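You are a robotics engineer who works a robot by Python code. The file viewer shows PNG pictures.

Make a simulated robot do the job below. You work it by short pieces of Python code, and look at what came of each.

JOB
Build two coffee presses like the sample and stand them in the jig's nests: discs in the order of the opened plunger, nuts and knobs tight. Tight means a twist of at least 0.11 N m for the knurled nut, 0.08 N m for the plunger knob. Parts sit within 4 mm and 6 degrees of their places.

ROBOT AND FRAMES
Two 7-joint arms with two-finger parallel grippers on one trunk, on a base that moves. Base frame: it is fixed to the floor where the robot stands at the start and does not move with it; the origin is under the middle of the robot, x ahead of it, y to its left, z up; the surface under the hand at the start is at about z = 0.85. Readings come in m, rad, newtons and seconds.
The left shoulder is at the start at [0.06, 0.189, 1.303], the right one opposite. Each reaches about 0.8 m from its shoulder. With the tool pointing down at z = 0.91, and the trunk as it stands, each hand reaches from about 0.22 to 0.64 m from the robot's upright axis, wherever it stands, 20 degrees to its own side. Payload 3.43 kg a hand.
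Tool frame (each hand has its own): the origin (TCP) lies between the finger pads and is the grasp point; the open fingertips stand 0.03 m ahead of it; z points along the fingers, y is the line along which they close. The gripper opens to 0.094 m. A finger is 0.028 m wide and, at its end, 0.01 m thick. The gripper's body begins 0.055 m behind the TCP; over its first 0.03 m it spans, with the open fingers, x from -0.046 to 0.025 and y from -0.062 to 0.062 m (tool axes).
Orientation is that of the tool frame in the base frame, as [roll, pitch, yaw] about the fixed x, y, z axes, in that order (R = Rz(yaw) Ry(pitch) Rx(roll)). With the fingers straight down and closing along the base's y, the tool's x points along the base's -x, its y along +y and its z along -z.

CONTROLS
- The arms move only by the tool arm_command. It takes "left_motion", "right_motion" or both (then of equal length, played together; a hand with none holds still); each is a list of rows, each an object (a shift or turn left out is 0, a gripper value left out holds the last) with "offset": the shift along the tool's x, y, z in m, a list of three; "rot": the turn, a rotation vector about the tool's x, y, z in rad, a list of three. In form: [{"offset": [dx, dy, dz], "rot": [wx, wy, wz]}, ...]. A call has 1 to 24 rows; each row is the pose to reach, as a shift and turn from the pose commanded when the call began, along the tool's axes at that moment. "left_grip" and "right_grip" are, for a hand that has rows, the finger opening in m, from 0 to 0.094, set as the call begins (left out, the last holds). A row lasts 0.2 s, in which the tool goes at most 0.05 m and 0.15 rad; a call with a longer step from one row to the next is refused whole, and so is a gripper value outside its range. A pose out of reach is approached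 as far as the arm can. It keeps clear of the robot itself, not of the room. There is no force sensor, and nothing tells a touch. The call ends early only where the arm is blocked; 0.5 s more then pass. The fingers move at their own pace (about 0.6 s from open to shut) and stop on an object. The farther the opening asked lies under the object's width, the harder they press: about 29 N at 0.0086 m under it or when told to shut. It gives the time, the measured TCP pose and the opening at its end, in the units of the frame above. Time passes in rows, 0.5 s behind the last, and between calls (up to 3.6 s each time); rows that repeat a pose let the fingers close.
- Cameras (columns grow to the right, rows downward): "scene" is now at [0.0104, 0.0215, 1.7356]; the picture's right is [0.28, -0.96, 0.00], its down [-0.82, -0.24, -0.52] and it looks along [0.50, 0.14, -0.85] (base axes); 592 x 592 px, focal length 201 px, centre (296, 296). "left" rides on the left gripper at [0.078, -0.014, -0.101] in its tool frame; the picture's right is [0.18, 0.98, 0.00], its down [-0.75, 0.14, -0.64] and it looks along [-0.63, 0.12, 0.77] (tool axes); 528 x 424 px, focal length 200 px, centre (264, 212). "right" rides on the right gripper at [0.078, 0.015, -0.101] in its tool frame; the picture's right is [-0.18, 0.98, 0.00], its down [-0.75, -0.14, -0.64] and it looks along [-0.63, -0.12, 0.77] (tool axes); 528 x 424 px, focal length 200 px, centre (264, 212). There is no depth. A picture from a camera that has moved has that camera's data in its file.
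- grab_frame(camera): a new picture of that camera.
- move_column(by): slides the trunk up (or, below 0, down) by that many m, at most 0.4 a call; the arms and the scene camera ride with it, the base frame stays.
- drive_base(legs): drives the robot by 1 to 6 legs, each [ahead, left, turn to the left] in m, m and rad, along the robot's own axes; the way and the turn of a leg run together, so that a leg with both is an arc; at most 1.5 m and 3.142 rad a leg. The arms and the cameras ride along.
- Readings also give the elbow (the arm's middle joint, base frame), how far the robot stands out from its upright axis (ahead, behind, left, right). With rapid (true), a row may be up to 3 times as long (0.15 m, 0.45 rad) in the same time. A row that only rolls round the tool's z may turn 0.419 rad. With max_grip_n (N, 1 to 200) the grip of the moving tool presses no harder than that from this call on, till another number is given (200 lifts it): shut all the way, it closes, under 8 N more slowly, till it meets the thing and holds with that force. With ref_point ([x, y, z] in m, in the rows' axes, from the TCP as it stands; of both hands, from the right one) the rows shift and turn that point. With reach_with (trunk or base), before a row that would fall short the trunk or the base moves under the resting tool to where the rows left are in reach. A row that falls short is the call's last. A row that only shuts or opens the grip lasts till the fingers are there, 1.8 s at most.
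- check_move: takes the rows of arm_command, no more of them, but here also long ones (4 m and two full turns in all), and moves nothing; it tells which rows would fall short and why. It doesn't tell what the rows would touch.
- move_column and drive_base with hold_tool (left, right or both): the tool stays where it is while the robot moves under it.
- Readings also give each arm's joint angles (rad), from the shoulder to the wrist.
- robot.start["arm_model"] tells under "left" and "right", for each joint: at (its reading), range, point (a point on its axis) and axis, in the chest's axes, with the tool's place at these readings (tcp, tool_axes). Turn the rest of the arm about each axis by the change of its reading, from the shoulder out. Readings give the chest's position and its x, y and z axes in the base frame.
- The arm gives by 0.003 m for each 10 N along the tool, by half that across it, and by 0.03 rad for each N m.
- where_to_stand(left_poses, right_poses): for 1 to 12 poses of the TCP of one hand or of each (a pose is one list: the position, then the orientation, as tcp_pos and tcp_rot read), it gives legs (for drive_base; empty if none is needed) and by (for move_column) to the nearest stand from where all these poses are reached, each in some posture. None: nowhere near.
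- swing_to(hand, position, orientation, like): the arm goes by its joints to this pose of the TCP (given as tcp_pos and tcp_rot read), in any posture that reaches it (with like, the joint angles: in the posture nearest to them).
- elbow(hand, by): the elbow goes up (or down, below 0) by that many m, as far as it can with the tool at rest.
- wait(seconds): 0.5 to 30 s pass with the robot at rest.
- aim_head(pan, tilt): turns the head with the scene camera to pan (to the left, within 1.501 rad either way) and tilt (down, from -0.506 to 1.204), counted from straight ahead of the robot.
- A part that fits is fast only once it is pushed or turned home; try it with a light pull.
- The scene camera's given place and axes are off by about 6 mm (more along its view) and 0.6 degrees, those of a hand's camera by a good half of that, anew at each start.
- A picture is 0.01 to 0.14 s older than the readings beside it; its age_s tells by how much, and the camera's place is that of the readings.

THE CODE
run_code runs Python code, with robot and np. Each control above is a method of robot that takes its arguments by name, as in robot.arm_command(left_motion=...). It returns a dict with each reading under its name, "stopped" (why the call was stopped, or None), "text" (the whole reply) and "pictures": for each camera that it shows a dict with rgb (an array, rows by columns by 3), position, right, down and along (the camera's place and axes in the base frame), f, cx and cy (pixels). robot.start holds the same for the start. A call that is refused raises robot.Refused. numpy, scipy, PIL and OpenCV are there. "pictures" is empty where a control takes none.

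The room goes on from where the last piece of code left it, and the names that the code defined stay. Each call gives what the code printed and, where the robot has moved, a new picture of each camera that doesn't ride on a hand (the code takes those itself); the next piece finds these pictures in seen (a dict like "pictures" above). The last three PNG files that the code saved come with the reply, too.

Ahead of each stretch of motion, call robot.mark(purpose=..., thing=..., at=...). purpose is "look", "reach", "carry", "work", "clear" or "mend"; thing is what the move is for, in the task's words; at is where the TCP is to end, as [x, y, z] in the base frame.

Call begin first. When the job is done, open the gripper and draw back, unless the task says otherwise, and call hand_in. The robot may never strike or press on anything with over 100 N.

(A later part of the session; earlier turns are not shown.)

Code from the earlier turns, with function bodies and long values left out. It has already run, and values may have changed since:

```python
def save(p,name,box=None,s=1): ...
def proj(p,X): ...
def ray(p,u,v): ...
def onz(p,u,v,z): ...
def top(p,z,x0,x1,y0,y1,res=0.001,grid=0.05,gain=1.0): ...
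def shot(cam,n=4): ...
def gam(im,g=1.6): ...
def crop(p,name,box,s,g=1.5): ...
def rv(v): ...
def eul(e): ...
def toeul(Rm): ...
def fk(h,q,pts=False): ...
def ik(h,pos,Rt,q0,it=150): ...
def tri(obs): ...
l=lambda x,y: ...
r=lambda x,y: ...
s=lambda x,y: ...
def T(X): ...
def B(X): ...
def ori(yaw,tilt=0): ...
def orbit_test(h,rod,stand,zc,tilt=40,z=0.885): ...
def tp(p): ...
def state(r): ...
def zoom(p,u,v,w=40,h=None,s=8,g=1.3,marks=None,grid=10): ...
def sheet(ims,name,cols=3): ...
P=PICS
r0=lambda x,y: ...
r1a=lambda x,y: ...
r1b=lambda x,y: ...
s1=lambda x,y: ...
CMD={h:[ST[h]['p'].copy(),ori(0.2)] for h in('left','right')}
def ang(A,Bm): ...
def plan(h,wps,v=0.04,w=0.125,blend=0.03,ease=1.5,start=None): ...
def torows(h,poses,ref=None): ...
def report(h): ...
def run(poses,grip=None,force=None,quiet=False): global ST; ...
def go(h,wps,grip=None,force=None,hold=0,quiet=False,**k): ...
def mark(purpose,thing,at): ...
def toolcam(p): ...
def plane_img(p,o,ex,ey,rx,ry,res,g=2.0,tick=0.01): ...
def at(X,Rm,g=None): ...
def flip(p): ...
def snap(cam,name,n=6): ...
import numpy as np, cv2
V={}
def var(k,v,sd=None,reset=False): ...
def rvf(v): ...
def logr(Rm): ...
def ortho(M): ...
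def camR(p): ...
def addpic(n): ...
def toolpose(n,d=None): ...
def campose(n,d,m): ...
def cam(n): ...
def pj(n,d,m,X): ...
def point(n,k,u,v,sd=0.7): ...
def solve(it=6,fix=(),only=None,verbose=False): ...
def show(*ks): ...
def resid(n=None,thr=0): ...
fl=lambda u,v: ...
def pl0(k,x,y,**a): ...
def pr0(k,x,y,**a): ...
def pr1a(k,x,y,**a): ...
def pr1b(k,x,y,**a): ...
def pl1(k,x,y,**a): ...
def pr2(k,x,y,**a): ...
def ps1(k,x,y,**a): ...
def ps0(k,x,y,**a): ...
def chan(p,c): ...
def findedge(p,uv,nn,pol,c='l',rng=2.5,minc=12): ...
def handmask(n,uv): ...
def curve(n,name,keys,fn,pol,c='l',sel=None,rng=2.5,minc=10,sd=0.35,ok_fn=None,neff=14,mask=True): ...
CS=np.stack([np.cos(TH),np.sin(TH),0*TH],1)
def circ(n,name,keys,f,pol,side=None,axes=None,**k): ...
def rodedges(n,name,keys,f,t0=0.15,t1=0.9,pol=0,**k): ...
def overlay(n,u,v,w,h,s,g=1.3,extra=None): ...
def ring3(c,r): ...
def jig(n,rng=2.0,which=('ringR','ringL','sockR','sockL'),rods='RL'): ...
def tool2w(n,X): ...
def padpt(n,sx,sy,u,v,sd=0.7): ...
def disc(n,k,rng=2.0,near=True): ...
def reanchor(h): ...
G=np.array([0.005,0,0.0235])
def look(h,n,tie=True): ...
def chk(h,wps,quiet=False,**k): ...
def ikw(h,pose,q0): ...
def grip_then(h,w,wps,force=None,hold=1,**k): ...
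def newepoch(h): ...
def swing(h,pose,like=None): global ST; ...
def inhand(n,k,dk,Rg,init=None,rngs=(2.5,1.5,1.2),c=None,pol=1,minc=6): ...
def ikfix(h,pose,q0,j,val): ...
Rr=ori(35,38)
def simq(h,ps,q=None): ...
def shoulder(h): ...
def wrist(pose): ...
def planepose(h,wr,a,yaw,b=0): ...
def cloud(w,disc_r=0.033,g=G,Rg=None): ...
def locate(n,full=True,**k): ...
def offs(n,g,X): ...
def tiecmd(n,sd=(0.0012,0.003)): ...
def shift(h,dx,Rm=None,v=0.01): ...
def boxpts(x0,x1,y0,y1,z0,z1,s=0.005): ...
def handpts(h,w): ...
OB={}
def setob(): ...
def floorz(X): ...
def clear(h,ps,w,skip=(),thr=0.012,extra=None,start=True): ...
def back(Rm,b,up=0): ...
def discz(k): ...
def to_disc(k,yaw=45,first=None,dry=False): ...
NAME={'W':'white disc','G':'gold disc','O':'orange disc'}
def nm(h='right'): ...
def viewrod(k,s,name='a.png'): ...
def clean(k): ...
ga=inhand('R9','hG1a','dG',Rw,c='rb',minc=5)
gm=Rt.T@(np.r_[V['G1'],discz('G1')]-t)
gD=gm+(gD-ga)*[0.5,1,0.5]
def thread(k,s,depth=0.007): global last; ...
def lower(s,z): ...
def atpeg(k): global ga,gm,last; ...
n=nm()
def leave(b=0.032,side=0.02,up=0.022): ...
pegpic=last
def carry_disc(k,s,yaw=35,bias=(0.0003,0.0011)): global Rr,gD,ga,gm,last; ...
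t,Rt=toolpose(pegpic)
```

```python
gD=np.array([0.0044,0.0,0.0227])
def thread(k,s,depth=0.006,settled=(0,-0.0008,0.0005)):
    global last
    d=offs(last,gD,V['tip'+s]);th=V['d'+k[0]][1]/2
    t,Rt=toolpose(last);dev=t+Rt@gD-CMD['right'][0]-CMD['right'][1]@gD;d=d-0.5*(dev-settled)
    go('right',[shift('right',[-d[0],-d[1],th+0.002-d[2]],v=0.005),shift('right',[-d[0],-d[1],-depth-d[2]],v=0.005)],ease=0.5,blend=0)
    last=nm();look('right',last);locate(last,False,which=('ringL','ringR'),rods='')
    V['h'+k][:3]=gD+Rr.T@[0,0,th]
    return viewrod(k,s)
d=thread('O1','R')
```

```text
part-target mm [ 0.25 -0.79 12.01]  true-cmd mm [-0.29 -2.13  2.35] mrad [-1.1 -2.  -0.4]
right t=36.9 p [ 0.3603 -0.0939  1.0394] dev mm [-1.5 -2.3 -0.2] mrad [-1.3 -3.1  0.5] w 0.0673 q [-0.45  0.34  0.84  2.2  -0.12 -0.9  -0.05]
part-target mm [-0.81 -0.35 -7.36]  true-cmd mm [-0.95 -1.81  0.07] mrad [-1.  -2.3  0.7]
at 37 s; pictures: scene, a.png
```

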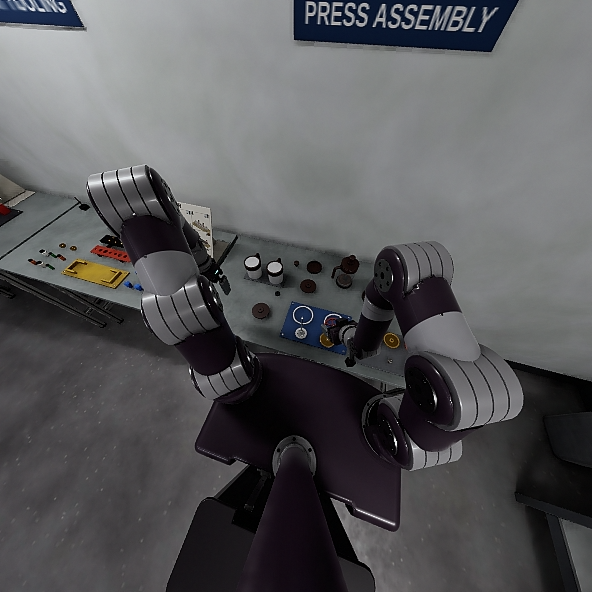

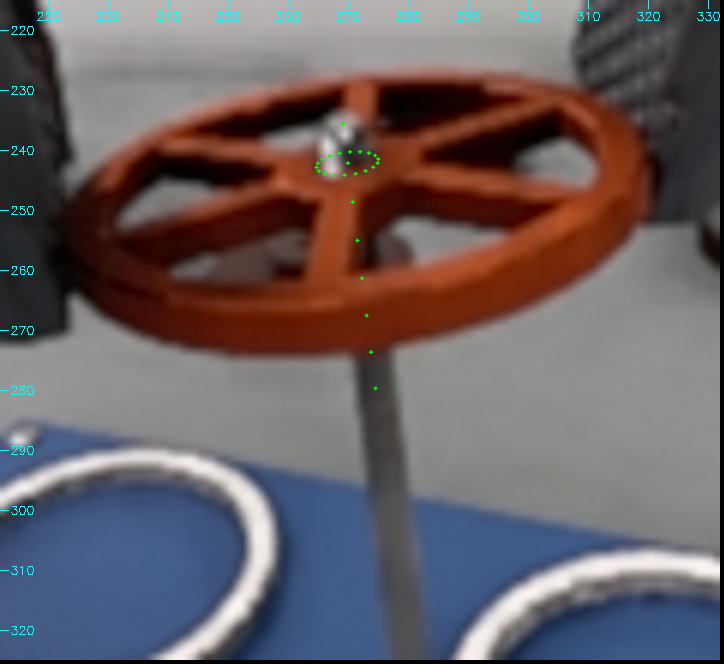

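```python
lower('R',0.8855)
n=nm();look('right',n);sheet([overlay(n,272,260,140,100,6)],'a.png')
if to_disc('W2',first=leave()): atpeg('W2')
OB['stackR']=(*V['footR'][:2],0.035,0.880)
```

```text
7 rows: every row is in reach
right t=38.7 p [ 0.3632 -0.0954  0.9075] dev mm [ 1.3 -3.   2.2] mrad [ 1.1 -3.8  1.7] w 0.0673 q [-0.44  0.83  0.99  1.74 -0.12 -1.08 -0.08]
clear: {'body-rodR': (np.float64(7.4), 0), 'finger-floor': (np.float64(6.2), 13)}
14 rows: every row is in reach
right t=42.4 p [ 0.35   -0.4576  0.8941] dev mm [-1.1 -3.4  0.6] mrad [-1.5 -2.6 -1. ] w 0.0821 q [ 1.06  1.14  0.43  1.56 -1.86 -0.67  0.02]
part-target mm [-0.59 -1.78 -0.05]  true-cmd mm [-0.59 -1.78  0.65] mrad [-1.9 -1.4 -0.5]
hW2a [ 2.   0.8 23.3 -6.1 -3.5] +- [0.3 0.1 0.5 3.7 4.1]
[0.0037 0.0008 0.0245] [0.0033 0.0008 0.0251]
at 42 s; pictures: scene, a.png, b.png
```

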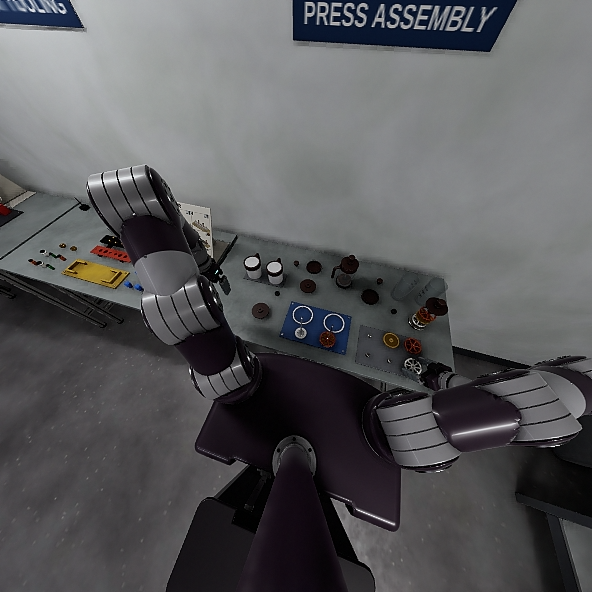

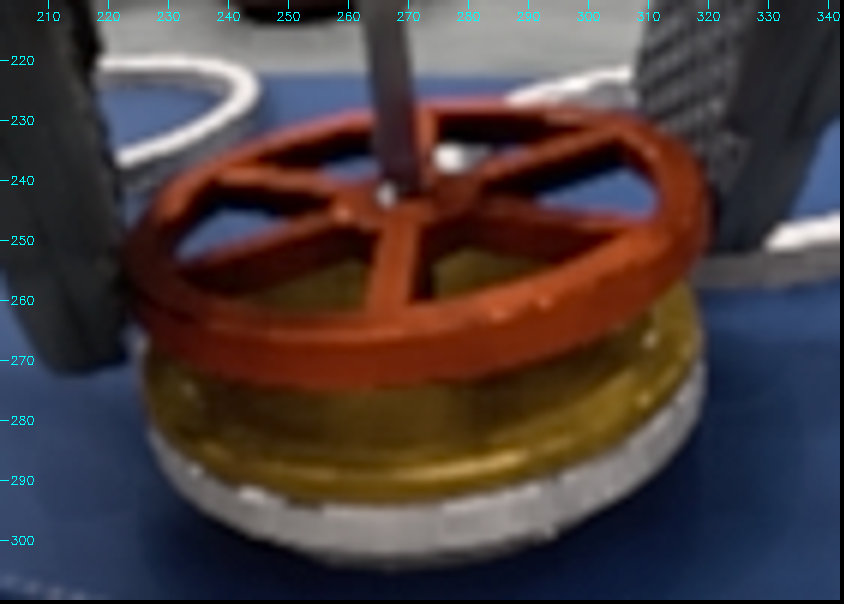

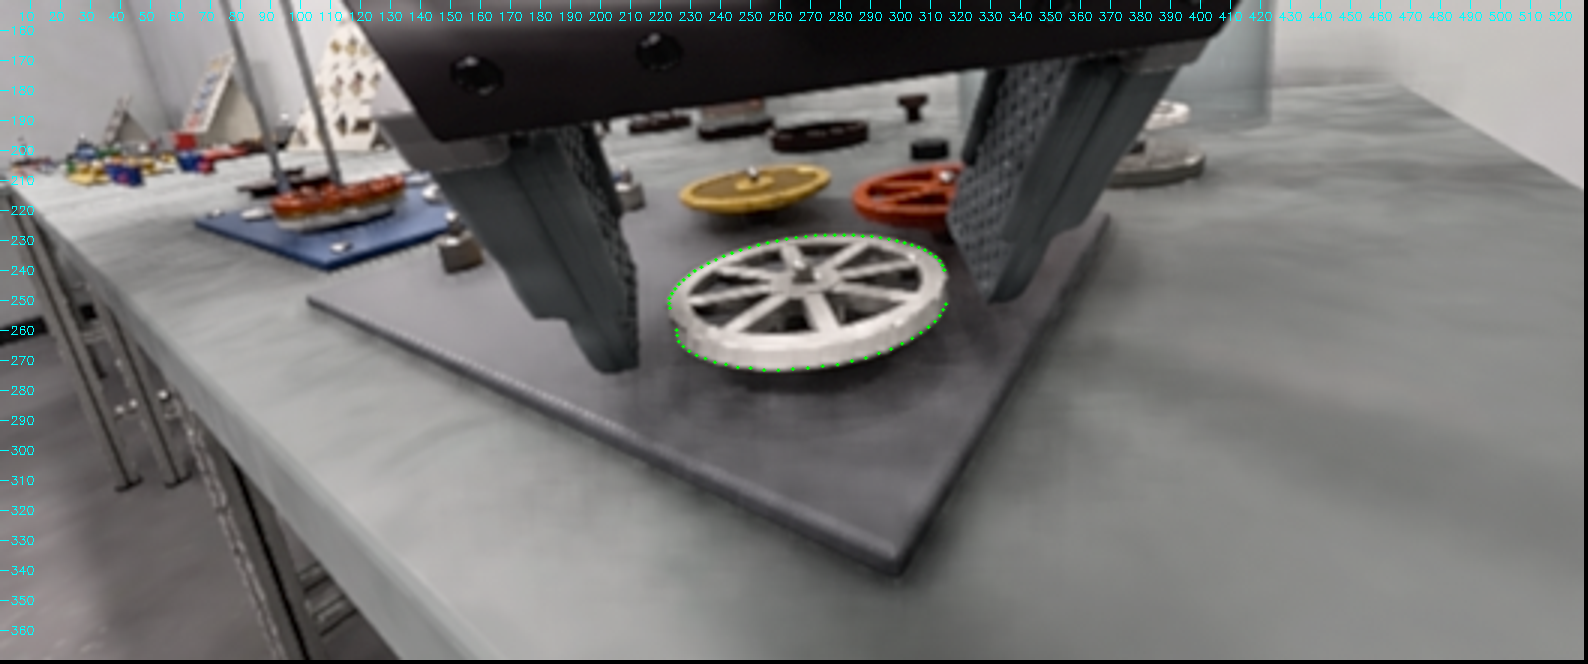

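```python
d=carry_disc('W2','L',yaw=35,bias=(0.0003,0.0018))
```

```text
clear: {}
22 rows: every row is in reach
right t=46.8 p [0.3628 0.0273 1.0592] dev mm [ 1.9 -1.5  2.2] mrad [-0.7 -3.9  0.5] w 0.0648 q [-0.88  0.38  0.7   2.02  0.29 -0.63 -0.02]
('R18h', 'hW2t', 'e') 27 rms 1.25 
hW2 [ 1.  -0.4 24.3 -5.6 -2.4] +- [0.3 0.1 0.5 3.7 5. ]
gm [0.0037 0.0008 0.0245] delta [-0.001  -0.0012  0.001 ] gD [ 0.0032 -0.0002  0.025 ]
part-target mm [ 4.17  1.7  10.36]  true-cmd mm [ 1.78 -1.26  1.42] mrad [-1.3 -2.6 -1.8]
at 47 s; pictures: scene, a.png
```

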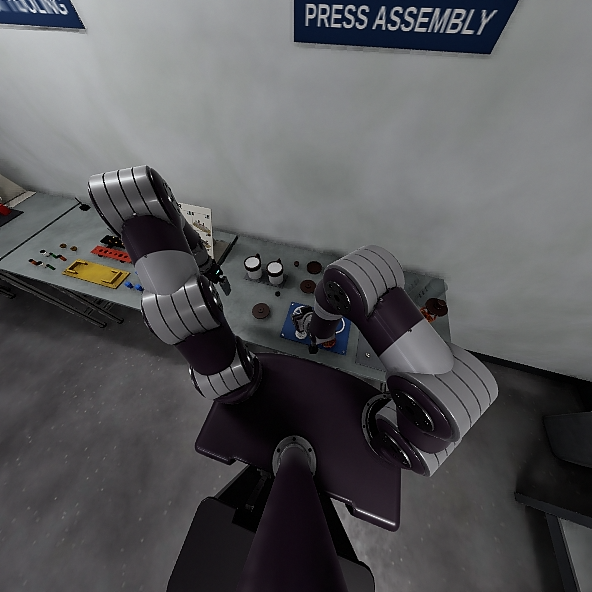

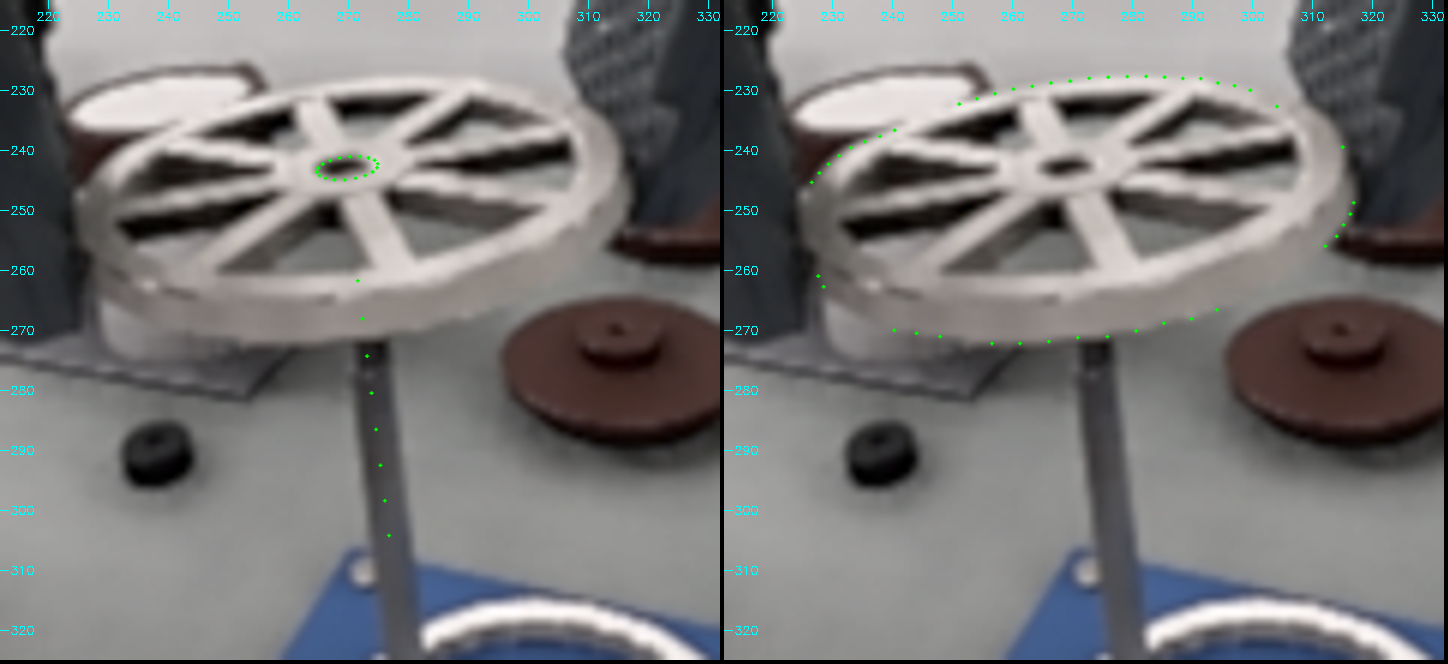

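```python
locate(last,False,which=('ringL','ringR','sockL'),rods='LR');resid(last,0.9)
offs(last,gD,V['tipL']);show('d_'+last)
sheet([overlay(last,264,290,528,268,3)],'a.png')
```

```text
('R18', 'ringRo', 'e') 45 rms 0.95 
('R18', 'rodL1', 'e') 24 rms 1.00 
('R18', 'rodR-1', 'e') 13 rms 1.10 
part-target mm [ 4.1   1.73 10.35]  true-cmd mm [ 1.71 -1.23  1.41] mrad [-1.5 -2.6 -1.7]
d_R18 [-0.4 -0.  -0.2 -1.   0.2 -0.9] +- [0.1 0.1 0.2 0.5 1.  0.7]
at 47 s; pictures: a.png
```

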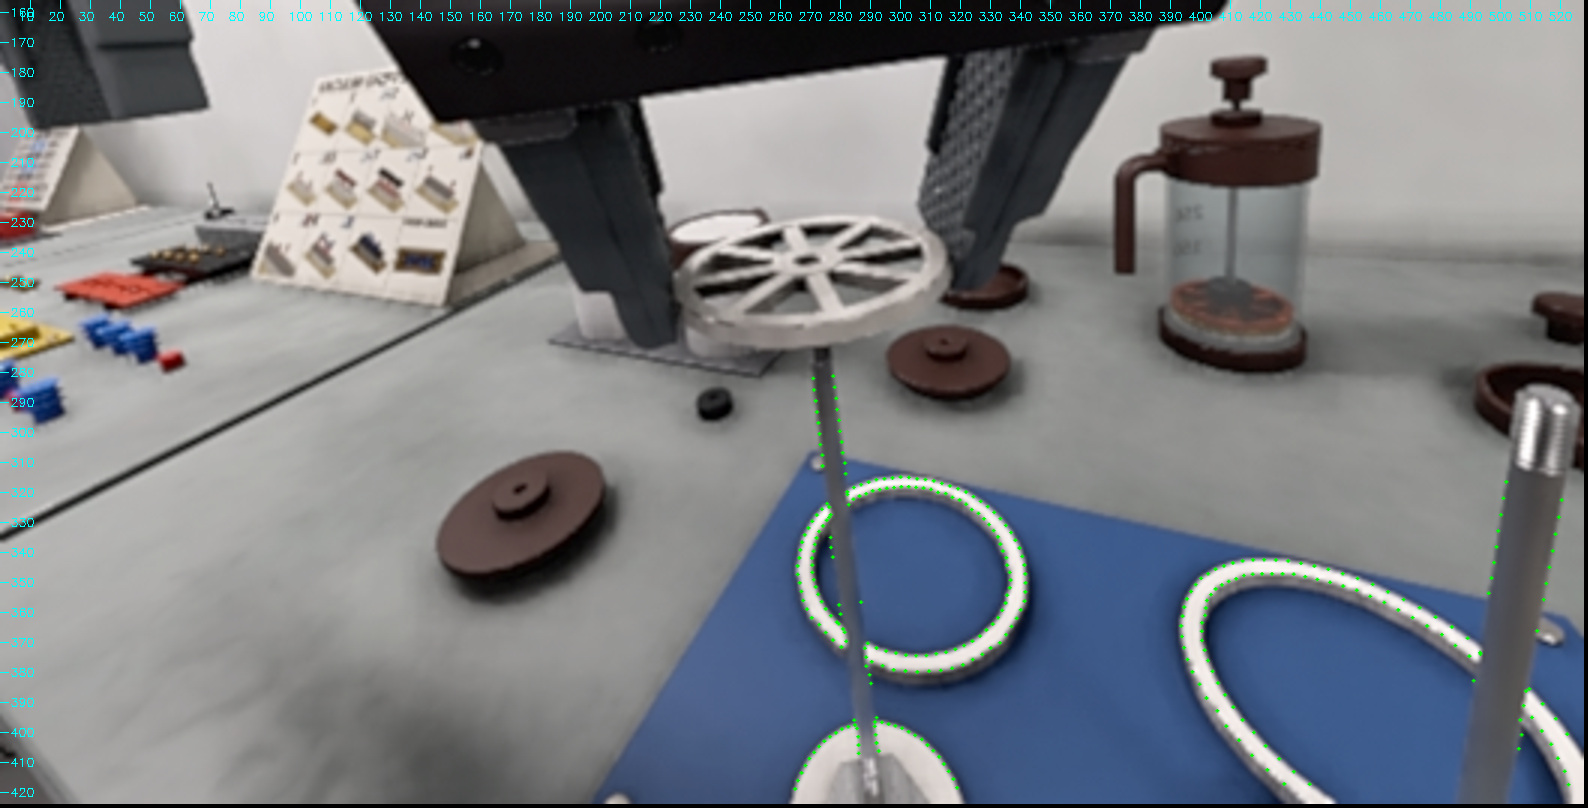

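```python
def approach(k,s):
    global last
    d=offs(last,gD,V['tip'+s]);th=V['d'+k[0]][1]/2
    go('right',[shift('right',[-d[0],-d[1],th+0.003-d[2]],v=0.006)])
    last=nm();look('right',last);locate(last,False,which=('ringL','ringR'),rods='LR');return offs(last,gD,V['tip'+s])
d=approach('W2','L')
if np.hypot(*d[:2])<0.002:
    t,Rt=toolpose(last);d=thread('W2','L',settled=t+Rt@gD-CMD['right'][0]-CMD['right'][1]@gD)
```

```text
part-target mm [ 4.1   1.73 10.35]  true-cmd mm [ 1.71 -1.23  1.41] mrad [-1.5 -2.6 -1.7]
right t=47.5 p [0.356  0.0262 1.0526] dev mm [-0.8 -0.9  0.7] mrad [-2.  -4.8 -1.7] w 0.0648 q [-0.89  0.39  0.72  2.02  0.29 -0.65 -0.01]
part-target mm [-0.99  0.06  4.67]  true-cmd mm [ 0.72 -1.18  0.84] mrad [-3.1 -3.4 -1.8]
part-target mm [-0.99  0.06  4.67]  true-cmd mm [ 0.72 -1.18  0.84] mrad [-3.1 -3.4 -1.8]
right t=48.5 p [0.3577 0.0252 1.043 ] dev mm [-0.1 -1.8  1.7] mrad [-0.7 -3.9 -0.5] w 0.0648 q [-0.88  0.42  0.73  2.    0.28 -0.68  0.  ]
part-target mm [-0.04 -0.59 -6.08]  true-cmd mm [ 0.68 -1.77  0.76] mrad [-0.6 -3.1 -1.9]
at 49 s; pictures: scene, a.png
```

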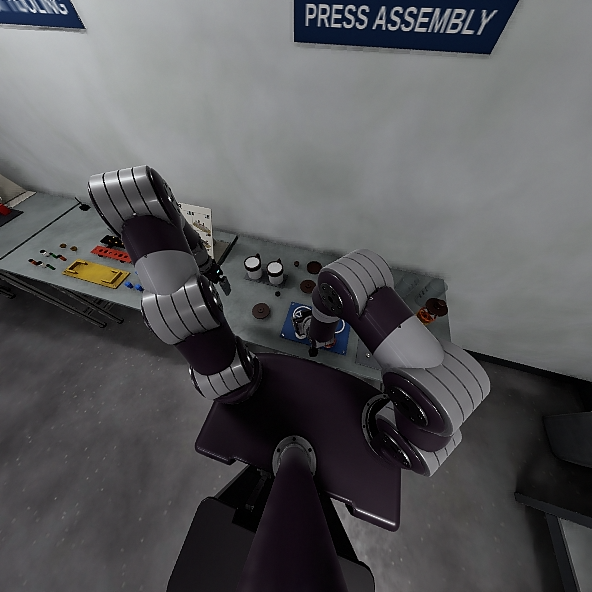

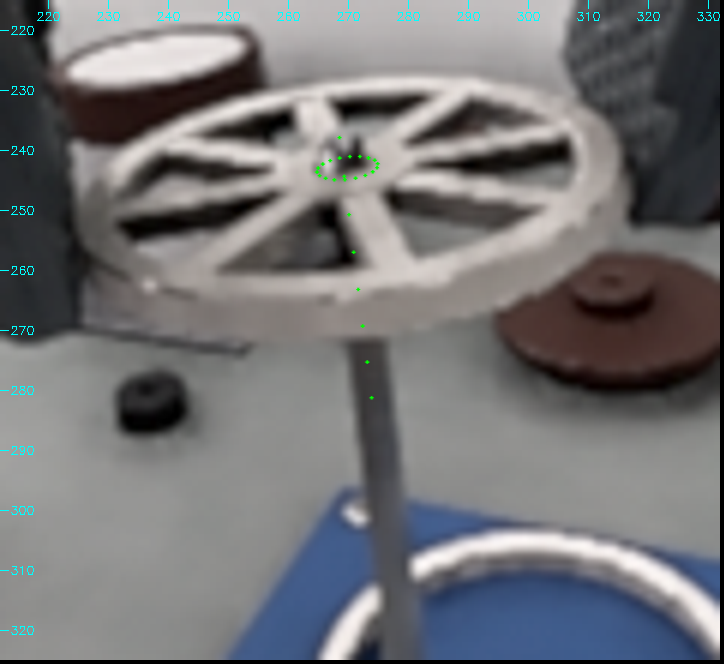

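```python
def lower(s,z,dev=(0.0005,-0.0014,0.0008)):
    foot=np.r_[V['foot'+s][:2],z]-dev
    wp=[at(foot+[0,0,0.025],Rr,gD)+(0.032,),at(foot,Rr,gD)+(0.014,)]
    clear('right',plan('right',wp),0.066,thr=0.02)
    if not chk('right',wp): raise RuntimeError('reach')
    go('right',wp)
def leaveL():
    p,Rc=CMD['right'];X=p+Rc@G
    return [(p+back(Rc,0.015,0.05),Rc,0.035),at([X[0]-0.012,X[1]-0.03,1.058],Rc),at([X[0]+0.02,-0.165,1.055],ori(40,38))]
lower('L',0.8735)
n=nm();look('right',n);sheet([overlay(n,272,260,240,100,4)],'a.png')
if to_disc('G2',first=leaveL()): atpeg('G2')
```

```text
clear: {'body-rodL': (np.float64(7.7), 3), 'finger-sockL': (np.float64(5.7), 6), 'finger-floor': (np.float64(3.1), 6)}
7 rows: every row is in reach
right t=50.2 p [0.3572 0.0256 0.8954] dev mm [-0.7 -1.4  1. ] mrad [ 0.4 -5.5  0.5] w 0.0648 q [-0.89  0.92  0.84  1.58  0.23 -0.86  0.07]
clear: {'finger-floor': (np.float64(5.7), 18), 'body-rodL': (np.float64(8.8), 0), 'finger-O2': (np.float64(9.6), 18)}
19 rows: every row is in reach
right t=55.7 p [ 0.4392 -0.3653  0.8934] dev mm [-1.1 -2.   0.5] mrad [-1.6 -1.3 -0.4] w 0.082 q [ 0.68  1.08  0.55  1.51 -1.45 -0.66 -0.01]
part-target mm [-0.28 -0.89  0.26]  true-cmd mm [-0.28 -0.89  0.96] mrad [-2.6 -2.3 -0.5]
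hG2a [  2.2  -0.1  25.3 -16.1  -7.3] +- [0.3 0.1 0.5 3.8 4.2]
[0.0045 0.0004 0.0242] [ 0.0032 -0.0001  0.0266]
at 56 s; pictures: scene, a.png, b.png
```

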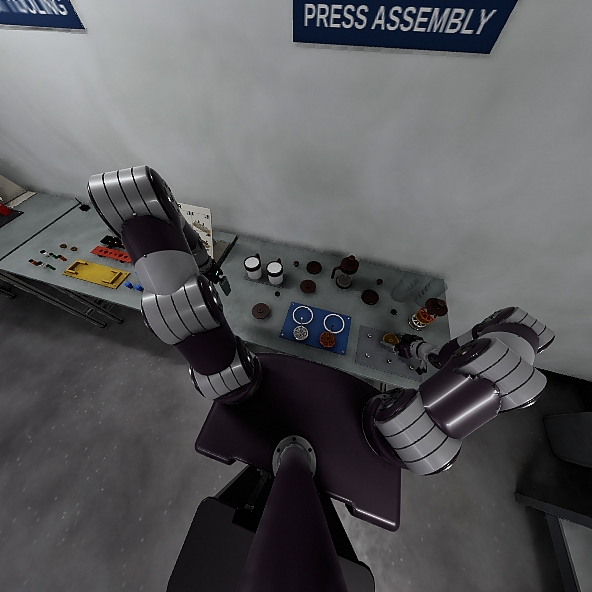

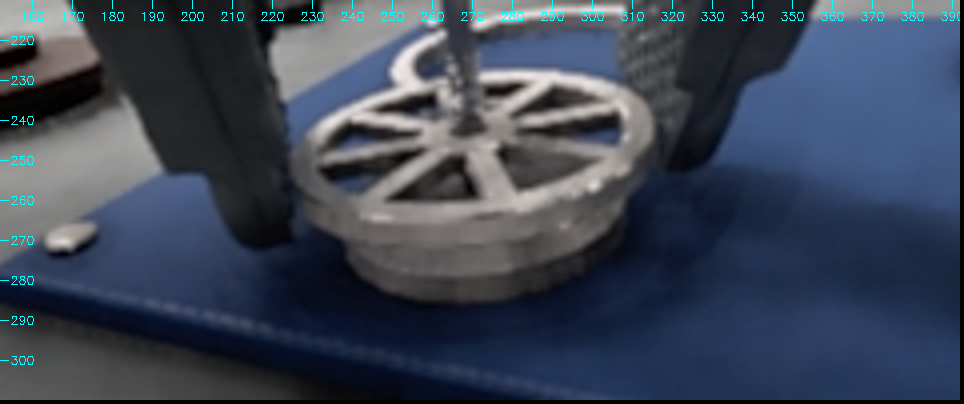

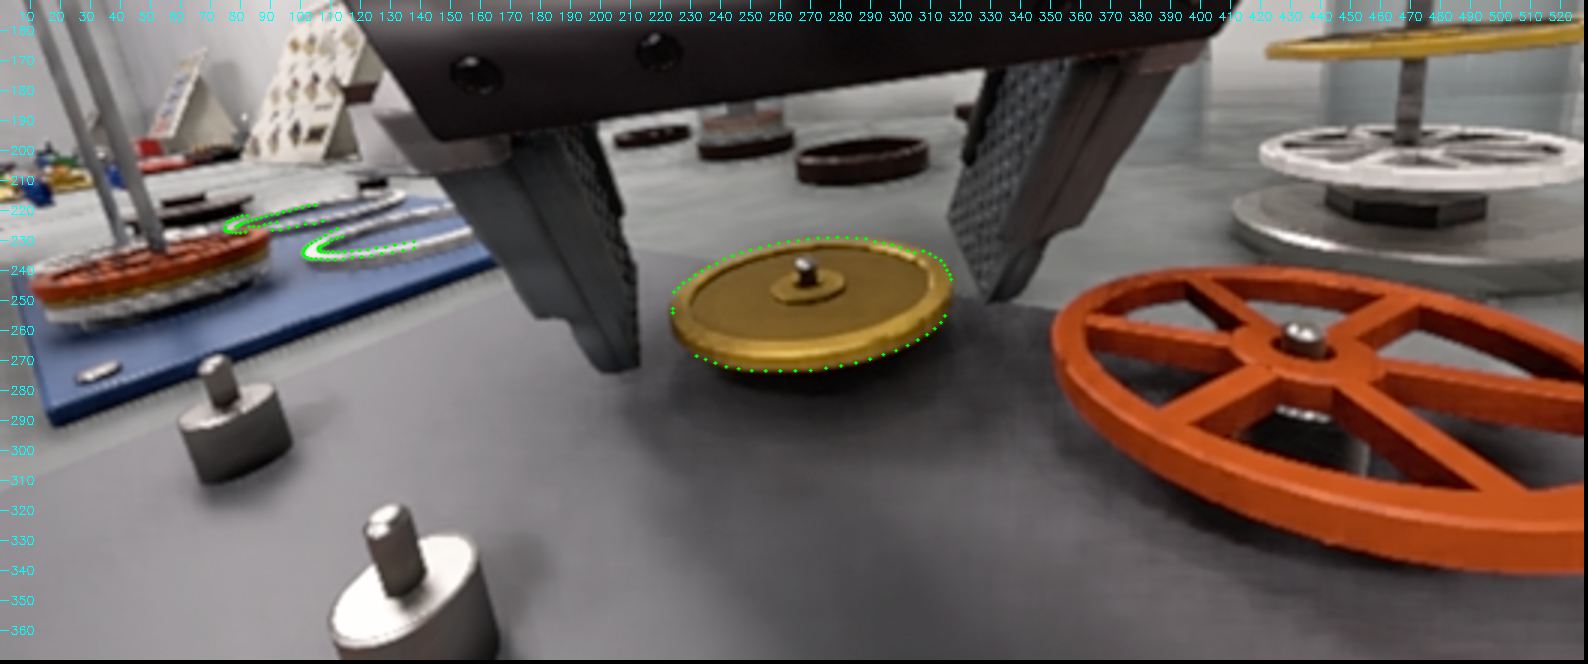

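```python
def biasfor(yaw,dev):
    o=ori(yaw,38)@((gm-G)*[1,0,1]);return (-o[0]-dev[0],-o[1]-dev[1])
d=carry_disc('G2','L',yaw=35,bias=biasfor(35,(0.0009,-0.0013)))
```

```text
clear: {}
20 rows: every row is in reach
right t=60.5 p [0.3607 0.0247 1.0591] dev mm [ 1.6 -3.2  2.1] mrad [-1.5  2.9  2.1] w 0.0659 q [-0.88  0.37  0.72  2.02  0.28 -0.63 -0.02]
('R23h', 'hG2t', 'e') 33 rms 1.05 
('R23h', 'hG2b', 'e') 27 rms 1.70 
hG2 [  2.   -0.4  25.   -2.4 -11.1] +- [0.3 0.2 0.6 3.9 4.6]
gm [0.0045 0.0004 0.0242] delta [-0.0002 -0.0003 -0.0003] gD [0.0044 0.     0.0241]
part-target mm [ 1.   -0.8  10.25]  true-cmd mm [ 1.9  -2.11  1.33] mrad [-1.   2.1  0.7]
at 61 s; pictures: scene, a.png
```

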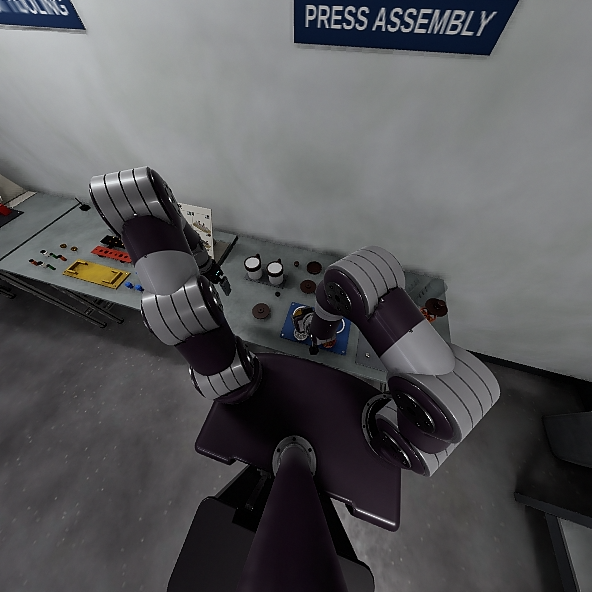

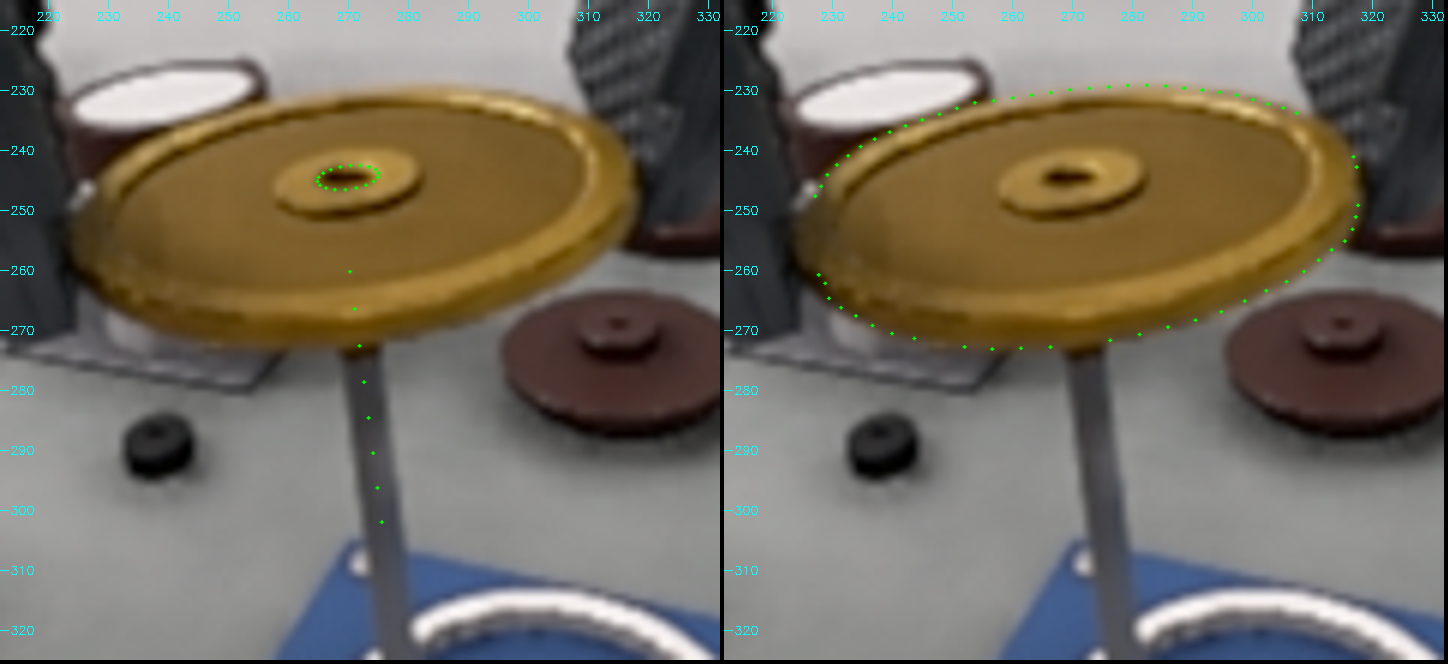

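```python
d=thread('G2','L',settled=(0.0005,-0.0013,0.0007))
```

```text
part-target mm [ 1.   -0.8  10.25]  true-cmd mm [ 1.9  -2.11  1.33] mrad [-1.   2.1  0.7]
right t=61.6 p [0.3592 0.0264 1.0427] dev mm [ 0.4 -1.9  1.6] mrad [-1.7  1.6  0.4] w 0.0659 q [-0.88  0.42  0.74  1.98  0.27 -0.66  0.  ]
part-target mm [-0.27 -0.37 -6.08]  true-cmd mm [ 0.93 -2.08  0.93] mrad [-1.1  1.6 -1. ]
at 62 s; pictures: scene, a.png
```

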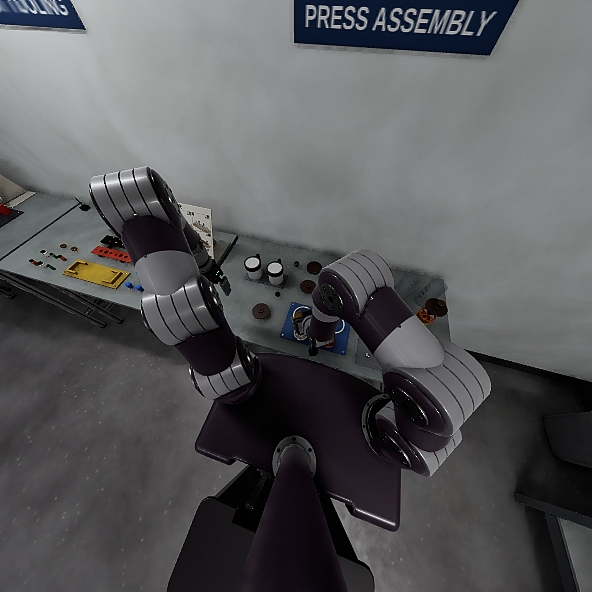

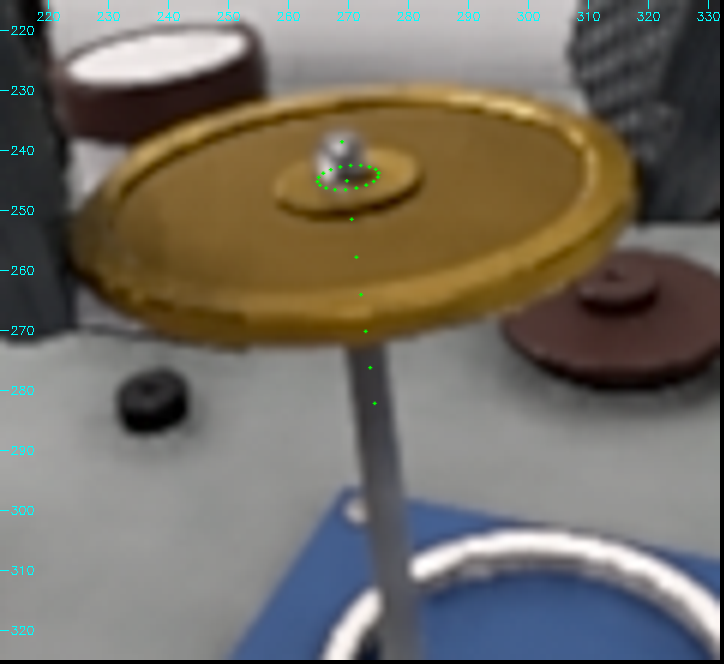

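```python
lower('L',0.8812,dev=(0.0004,-0.0016,0.0008))
n=nm();look('right',n);sheet([overlay(n,272,260,240,100,4)],'a.png')
if to_disc('O2',first=leaveL()): atpeg('O2')
```

```text
clear: {'body-rodL': (np.float64(6.0), 5), 'finger-floor': (np.float64(10.8), 6), 'finger-sockL': (np.float64(8.3), 6)}
7 rows: every row is in reach
right t=63.3 p [0.3593 0.0268 0.903 ] dev mm [-0.1 -1.   0.9] mrad [-1.7  1.6  0.4] w 0.0659 q [-0.88  0.89  0.85  1.58  0.22 -0.84  0.07]
clear: {'body-rodL': (np.float64(7.1), 0), 'finger-floor': (np.float64(6.8), 20)}
21 rows: every row is in reach
right t=68.9 p [ 0.442  -0.4548  0.8957] dev mm [ 0.4 -1.1  1.7] mrad [ 0.3 -0.8  0.9] w 0.0821 q [ 0.85  1.23  0.34  1.38 -1.87 -0.7   0.3 ]
part-target mm [1.17 0.31 0.44]  true-cmd mm [1.17 0.31 1.14] mrad [-0.1  0.8  3.5]
hO2a [  3.3   0.1  24.  -10.5   2. ] +- [0.2 0.1 0.4 3.5 4.2]
[0.0061 0.0006 0.0232] [0.0049 0.0001 0.0261]
at 69 s; pictures: scene, a.png, b.png
```

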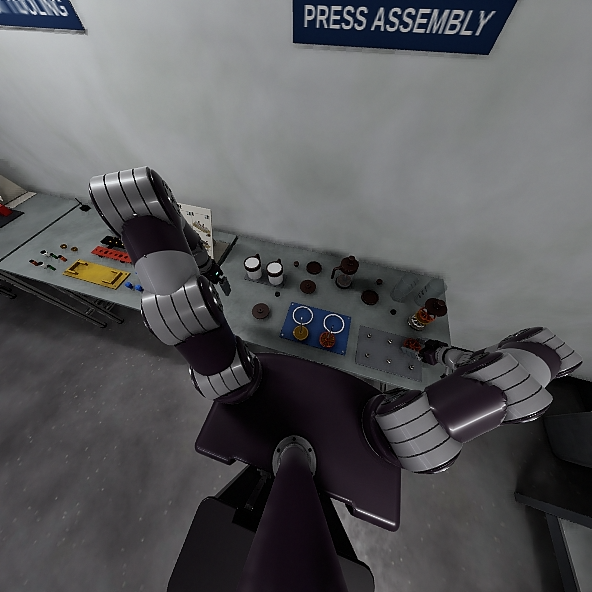

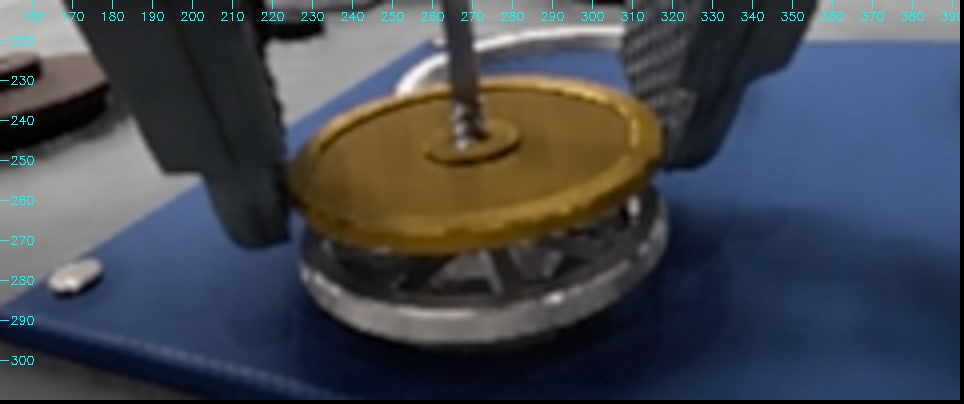

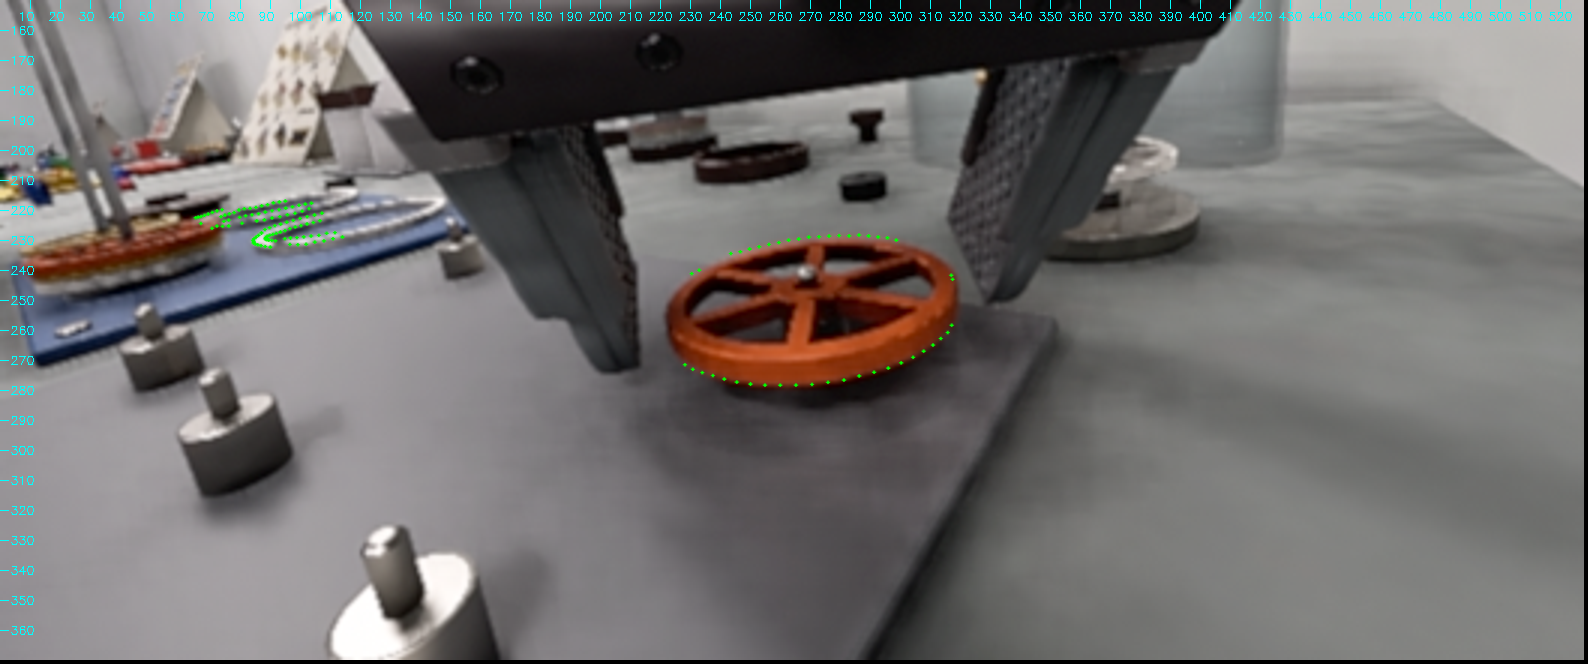

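```python
gm=gm+[-0.0002,0,0.0003]
d=carry_disc('O2','L',yaw=35,bias=biasfor(35,(0.0010,-0.0018)))
```

```text
clear: {}
22 rows: every row is in reach
right t=73.5 p [0.3611 0.0284 1.0569] dev mm [ 0.9 -0.9 -0.1] mrad [-2.2  2.4  1.4] w 0.0673 q [-0.88  0.38  0.71  2.    0.29 -0.62 -0.02]
('R27h', 'hO2t', 'e') 33 rms 1.32 
('R27h', 'hO2b', 'e') 29 rms 1.12 
hO2 [ 2.9 -0.3 23.3 -0.2  5.8] +- [0.3 0.1 0.5 3.7 4.5]
gm [0.0059 0.0006 0.0235] delta [-0.0004 -0.0004 -0.0006] gD [0.0057 0.0001 0.0232]
part-target mm [0.47 2.3  9.53]  true-cmd mm [1.55 0.48 0.72] mrad [-3.   2.6  1.9]
at 73 s; pictures: scene, a.png
```

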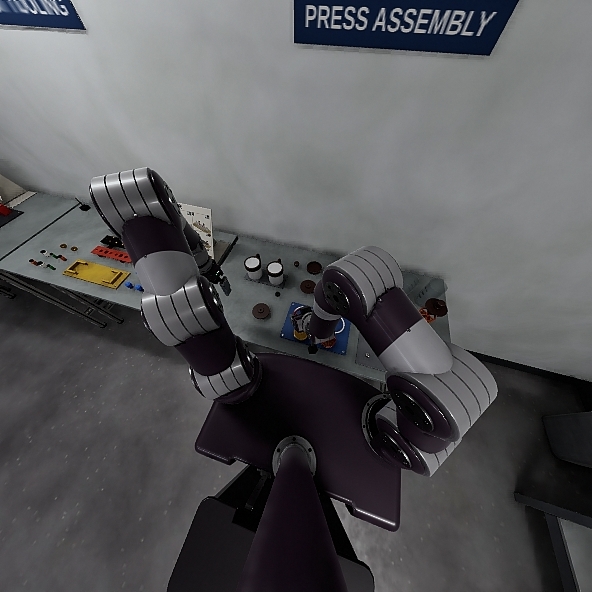

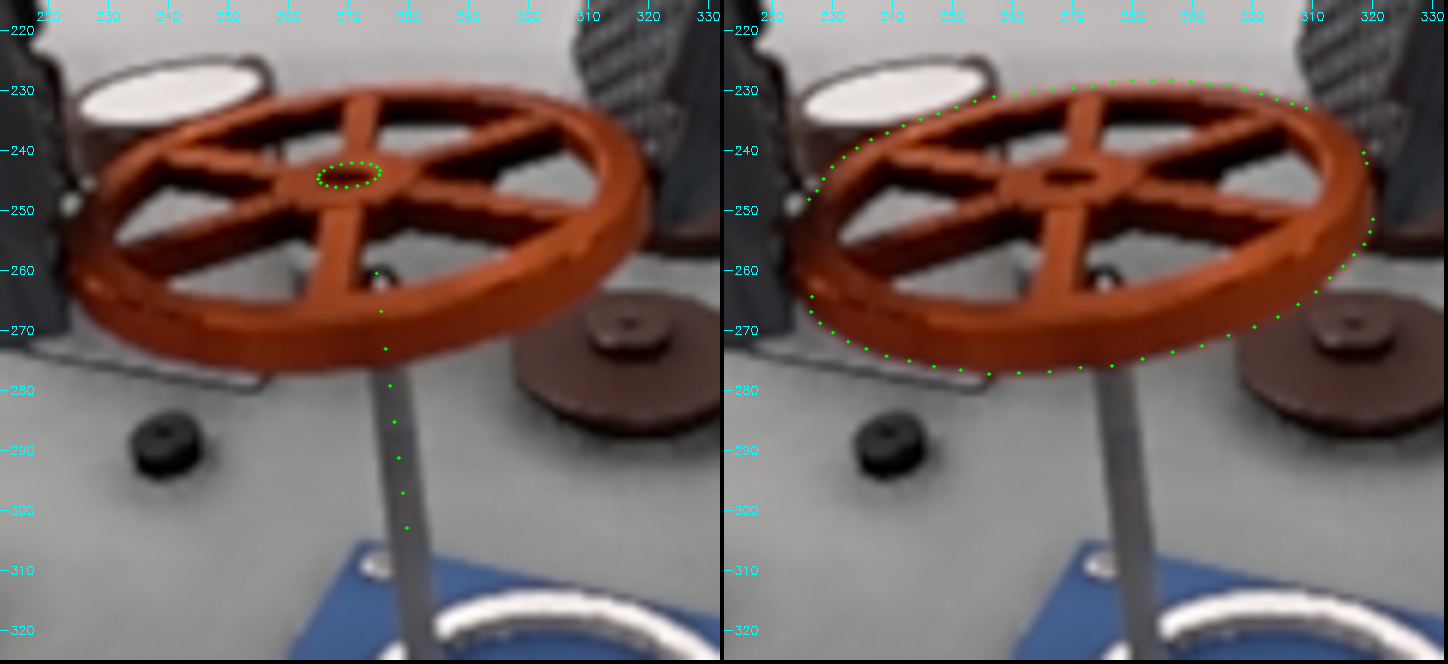

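```python
d=thread('O2','L',settled=(0.0000,0.0003,0.0003))
```

```text
part-target mm [0.47 2.3  9.53]  true-cmd mm [1.55 0.48 0.72] mrad [-3.   2.6  1.9]
right t=75.2 p [0.3614 0.0266 1.0423] dev mm [ 0.9 -0.4  0.6] mrad [-1.7  1.6  3.4] w 0.0673 q [-0.87  0.43  0.74  1.98  0.26 -0.66  0.  ]
part-target mm [-0.43 -1.51 -6.63]  true-cmd mm [ 0.34 -1.12 -0.12] mrad [-2.1  1.7  2.1]
at 75 s; pictures: scene, a.png
```

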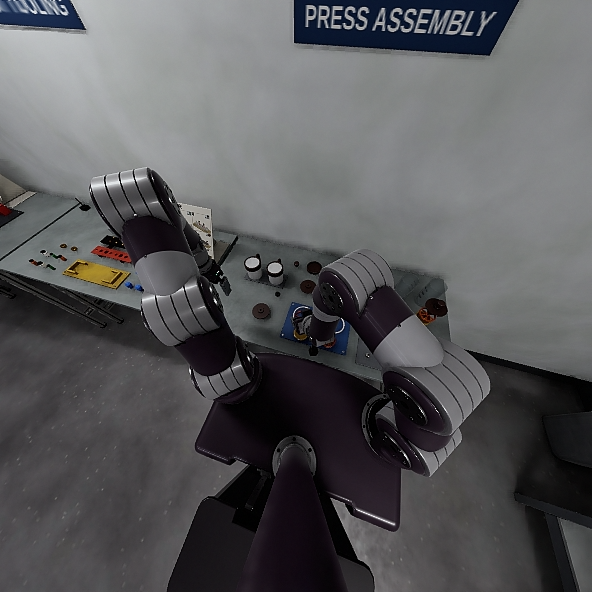

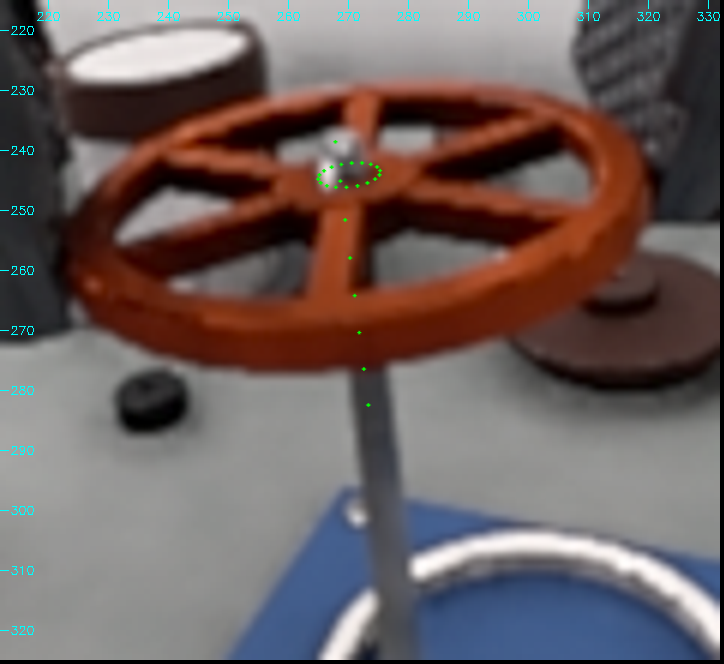

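```python
def cyl(n,k,dk,pol=-1,c='l',rng=2.0,minc=8,sides=True,top=True,bot=True,**kw):
    """V[dk]=[ztop,height,r]"""
    if top: circ(n,k+'t',[k,dk],lambda c,d:([c[0],c[1],d[0]],d[2]),pol,'far',c=c,rng=rng,minc=minc,**kw)
    if bot: circ(n,k+'b',[k,dk],lambda c,d:([c[0],c[1],d[0]-d[1]],d[2]),pol,'near',c=c,rng=rng,minc=minc,**kw)
    if sides: rodedges(n,k+'s',[k,dk],lambda c,d:(np.r_[c[:2],d[0]-d[1]],np.r_[c[:2],d[0]],d[2]),0.2,0.8,pol,c=c,rng=rng,minc=minc,neff=3,**kw)
var('nutR',V['nutRt'][:2]);var('nutL',V['nutLt'][:2]);var('dN',[0.861,0.010,0.013],[0.003,0.003,0.003])
print([n for n in P if n[0]=='R' and n[-1]!='h'])
for rng in(2.5,1.5,1.5):
    for n in('R2','R3','R4','R9','R17','R26'): cyl(n,'nutR','dN',rng=rng,neff=6) if False else cyl(n,'nutR','dN',rng=rng)
    for n in('L0','R1','R5','R18','R2'): cyl(n,'nutL','dN',rng=rng)
    solve(4,only=['nutR','nutL','dN'])
show('nutR','nutL','dN')
ims=[]
for n,k in(('R2','nutR'),('R3','nutR'),('R4','nutR'),('R26','nutR'),('L0','nutL'),('R18','nutL')):
    u=proj(cam(n),[*V[k],0.856]);ims.append(overlay(n,u[0],u[1],44,36,10,1.8))
sheet(ims,'a.png')
ims=[]
for n,s in(('R8','L'),('R8','R'),('R3','R'),('R4','R')):
    f=V['foot'+s];u=proj(cam(n),[*f[:2],0.88]);ims.append(zoom(P[n],u[0],u[1],30,60,11,1.3,proj(cam(n),[[*f[:2],z] for z in np.arange(0.865,0.901,0.005)])))
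sheet(ims,'b.png',4)
```

```text
['R0', 'R1', 'R2', 'R3', 'R4', 'R5', 'R6', 'R7', 'R8', 'R9', 'R10', 'R11', 'R12', 'R13', 'R14', 'R15', 'R16', 'R17', 'R18', 'R19', 'R20', 'R21', 'R22', 'R23', 'R24', 'R25', 'R26', 'R27', 'R28']
nutR [ 607.9 -366.7] +- [0.1 0. ]
nutL [540.7 206.8] +- [0.1 0.1]
dN [861.5  11.1  12.7] +- [0.1 0.1 0. ]
at 75 s; pictures: a.png, b.png
```

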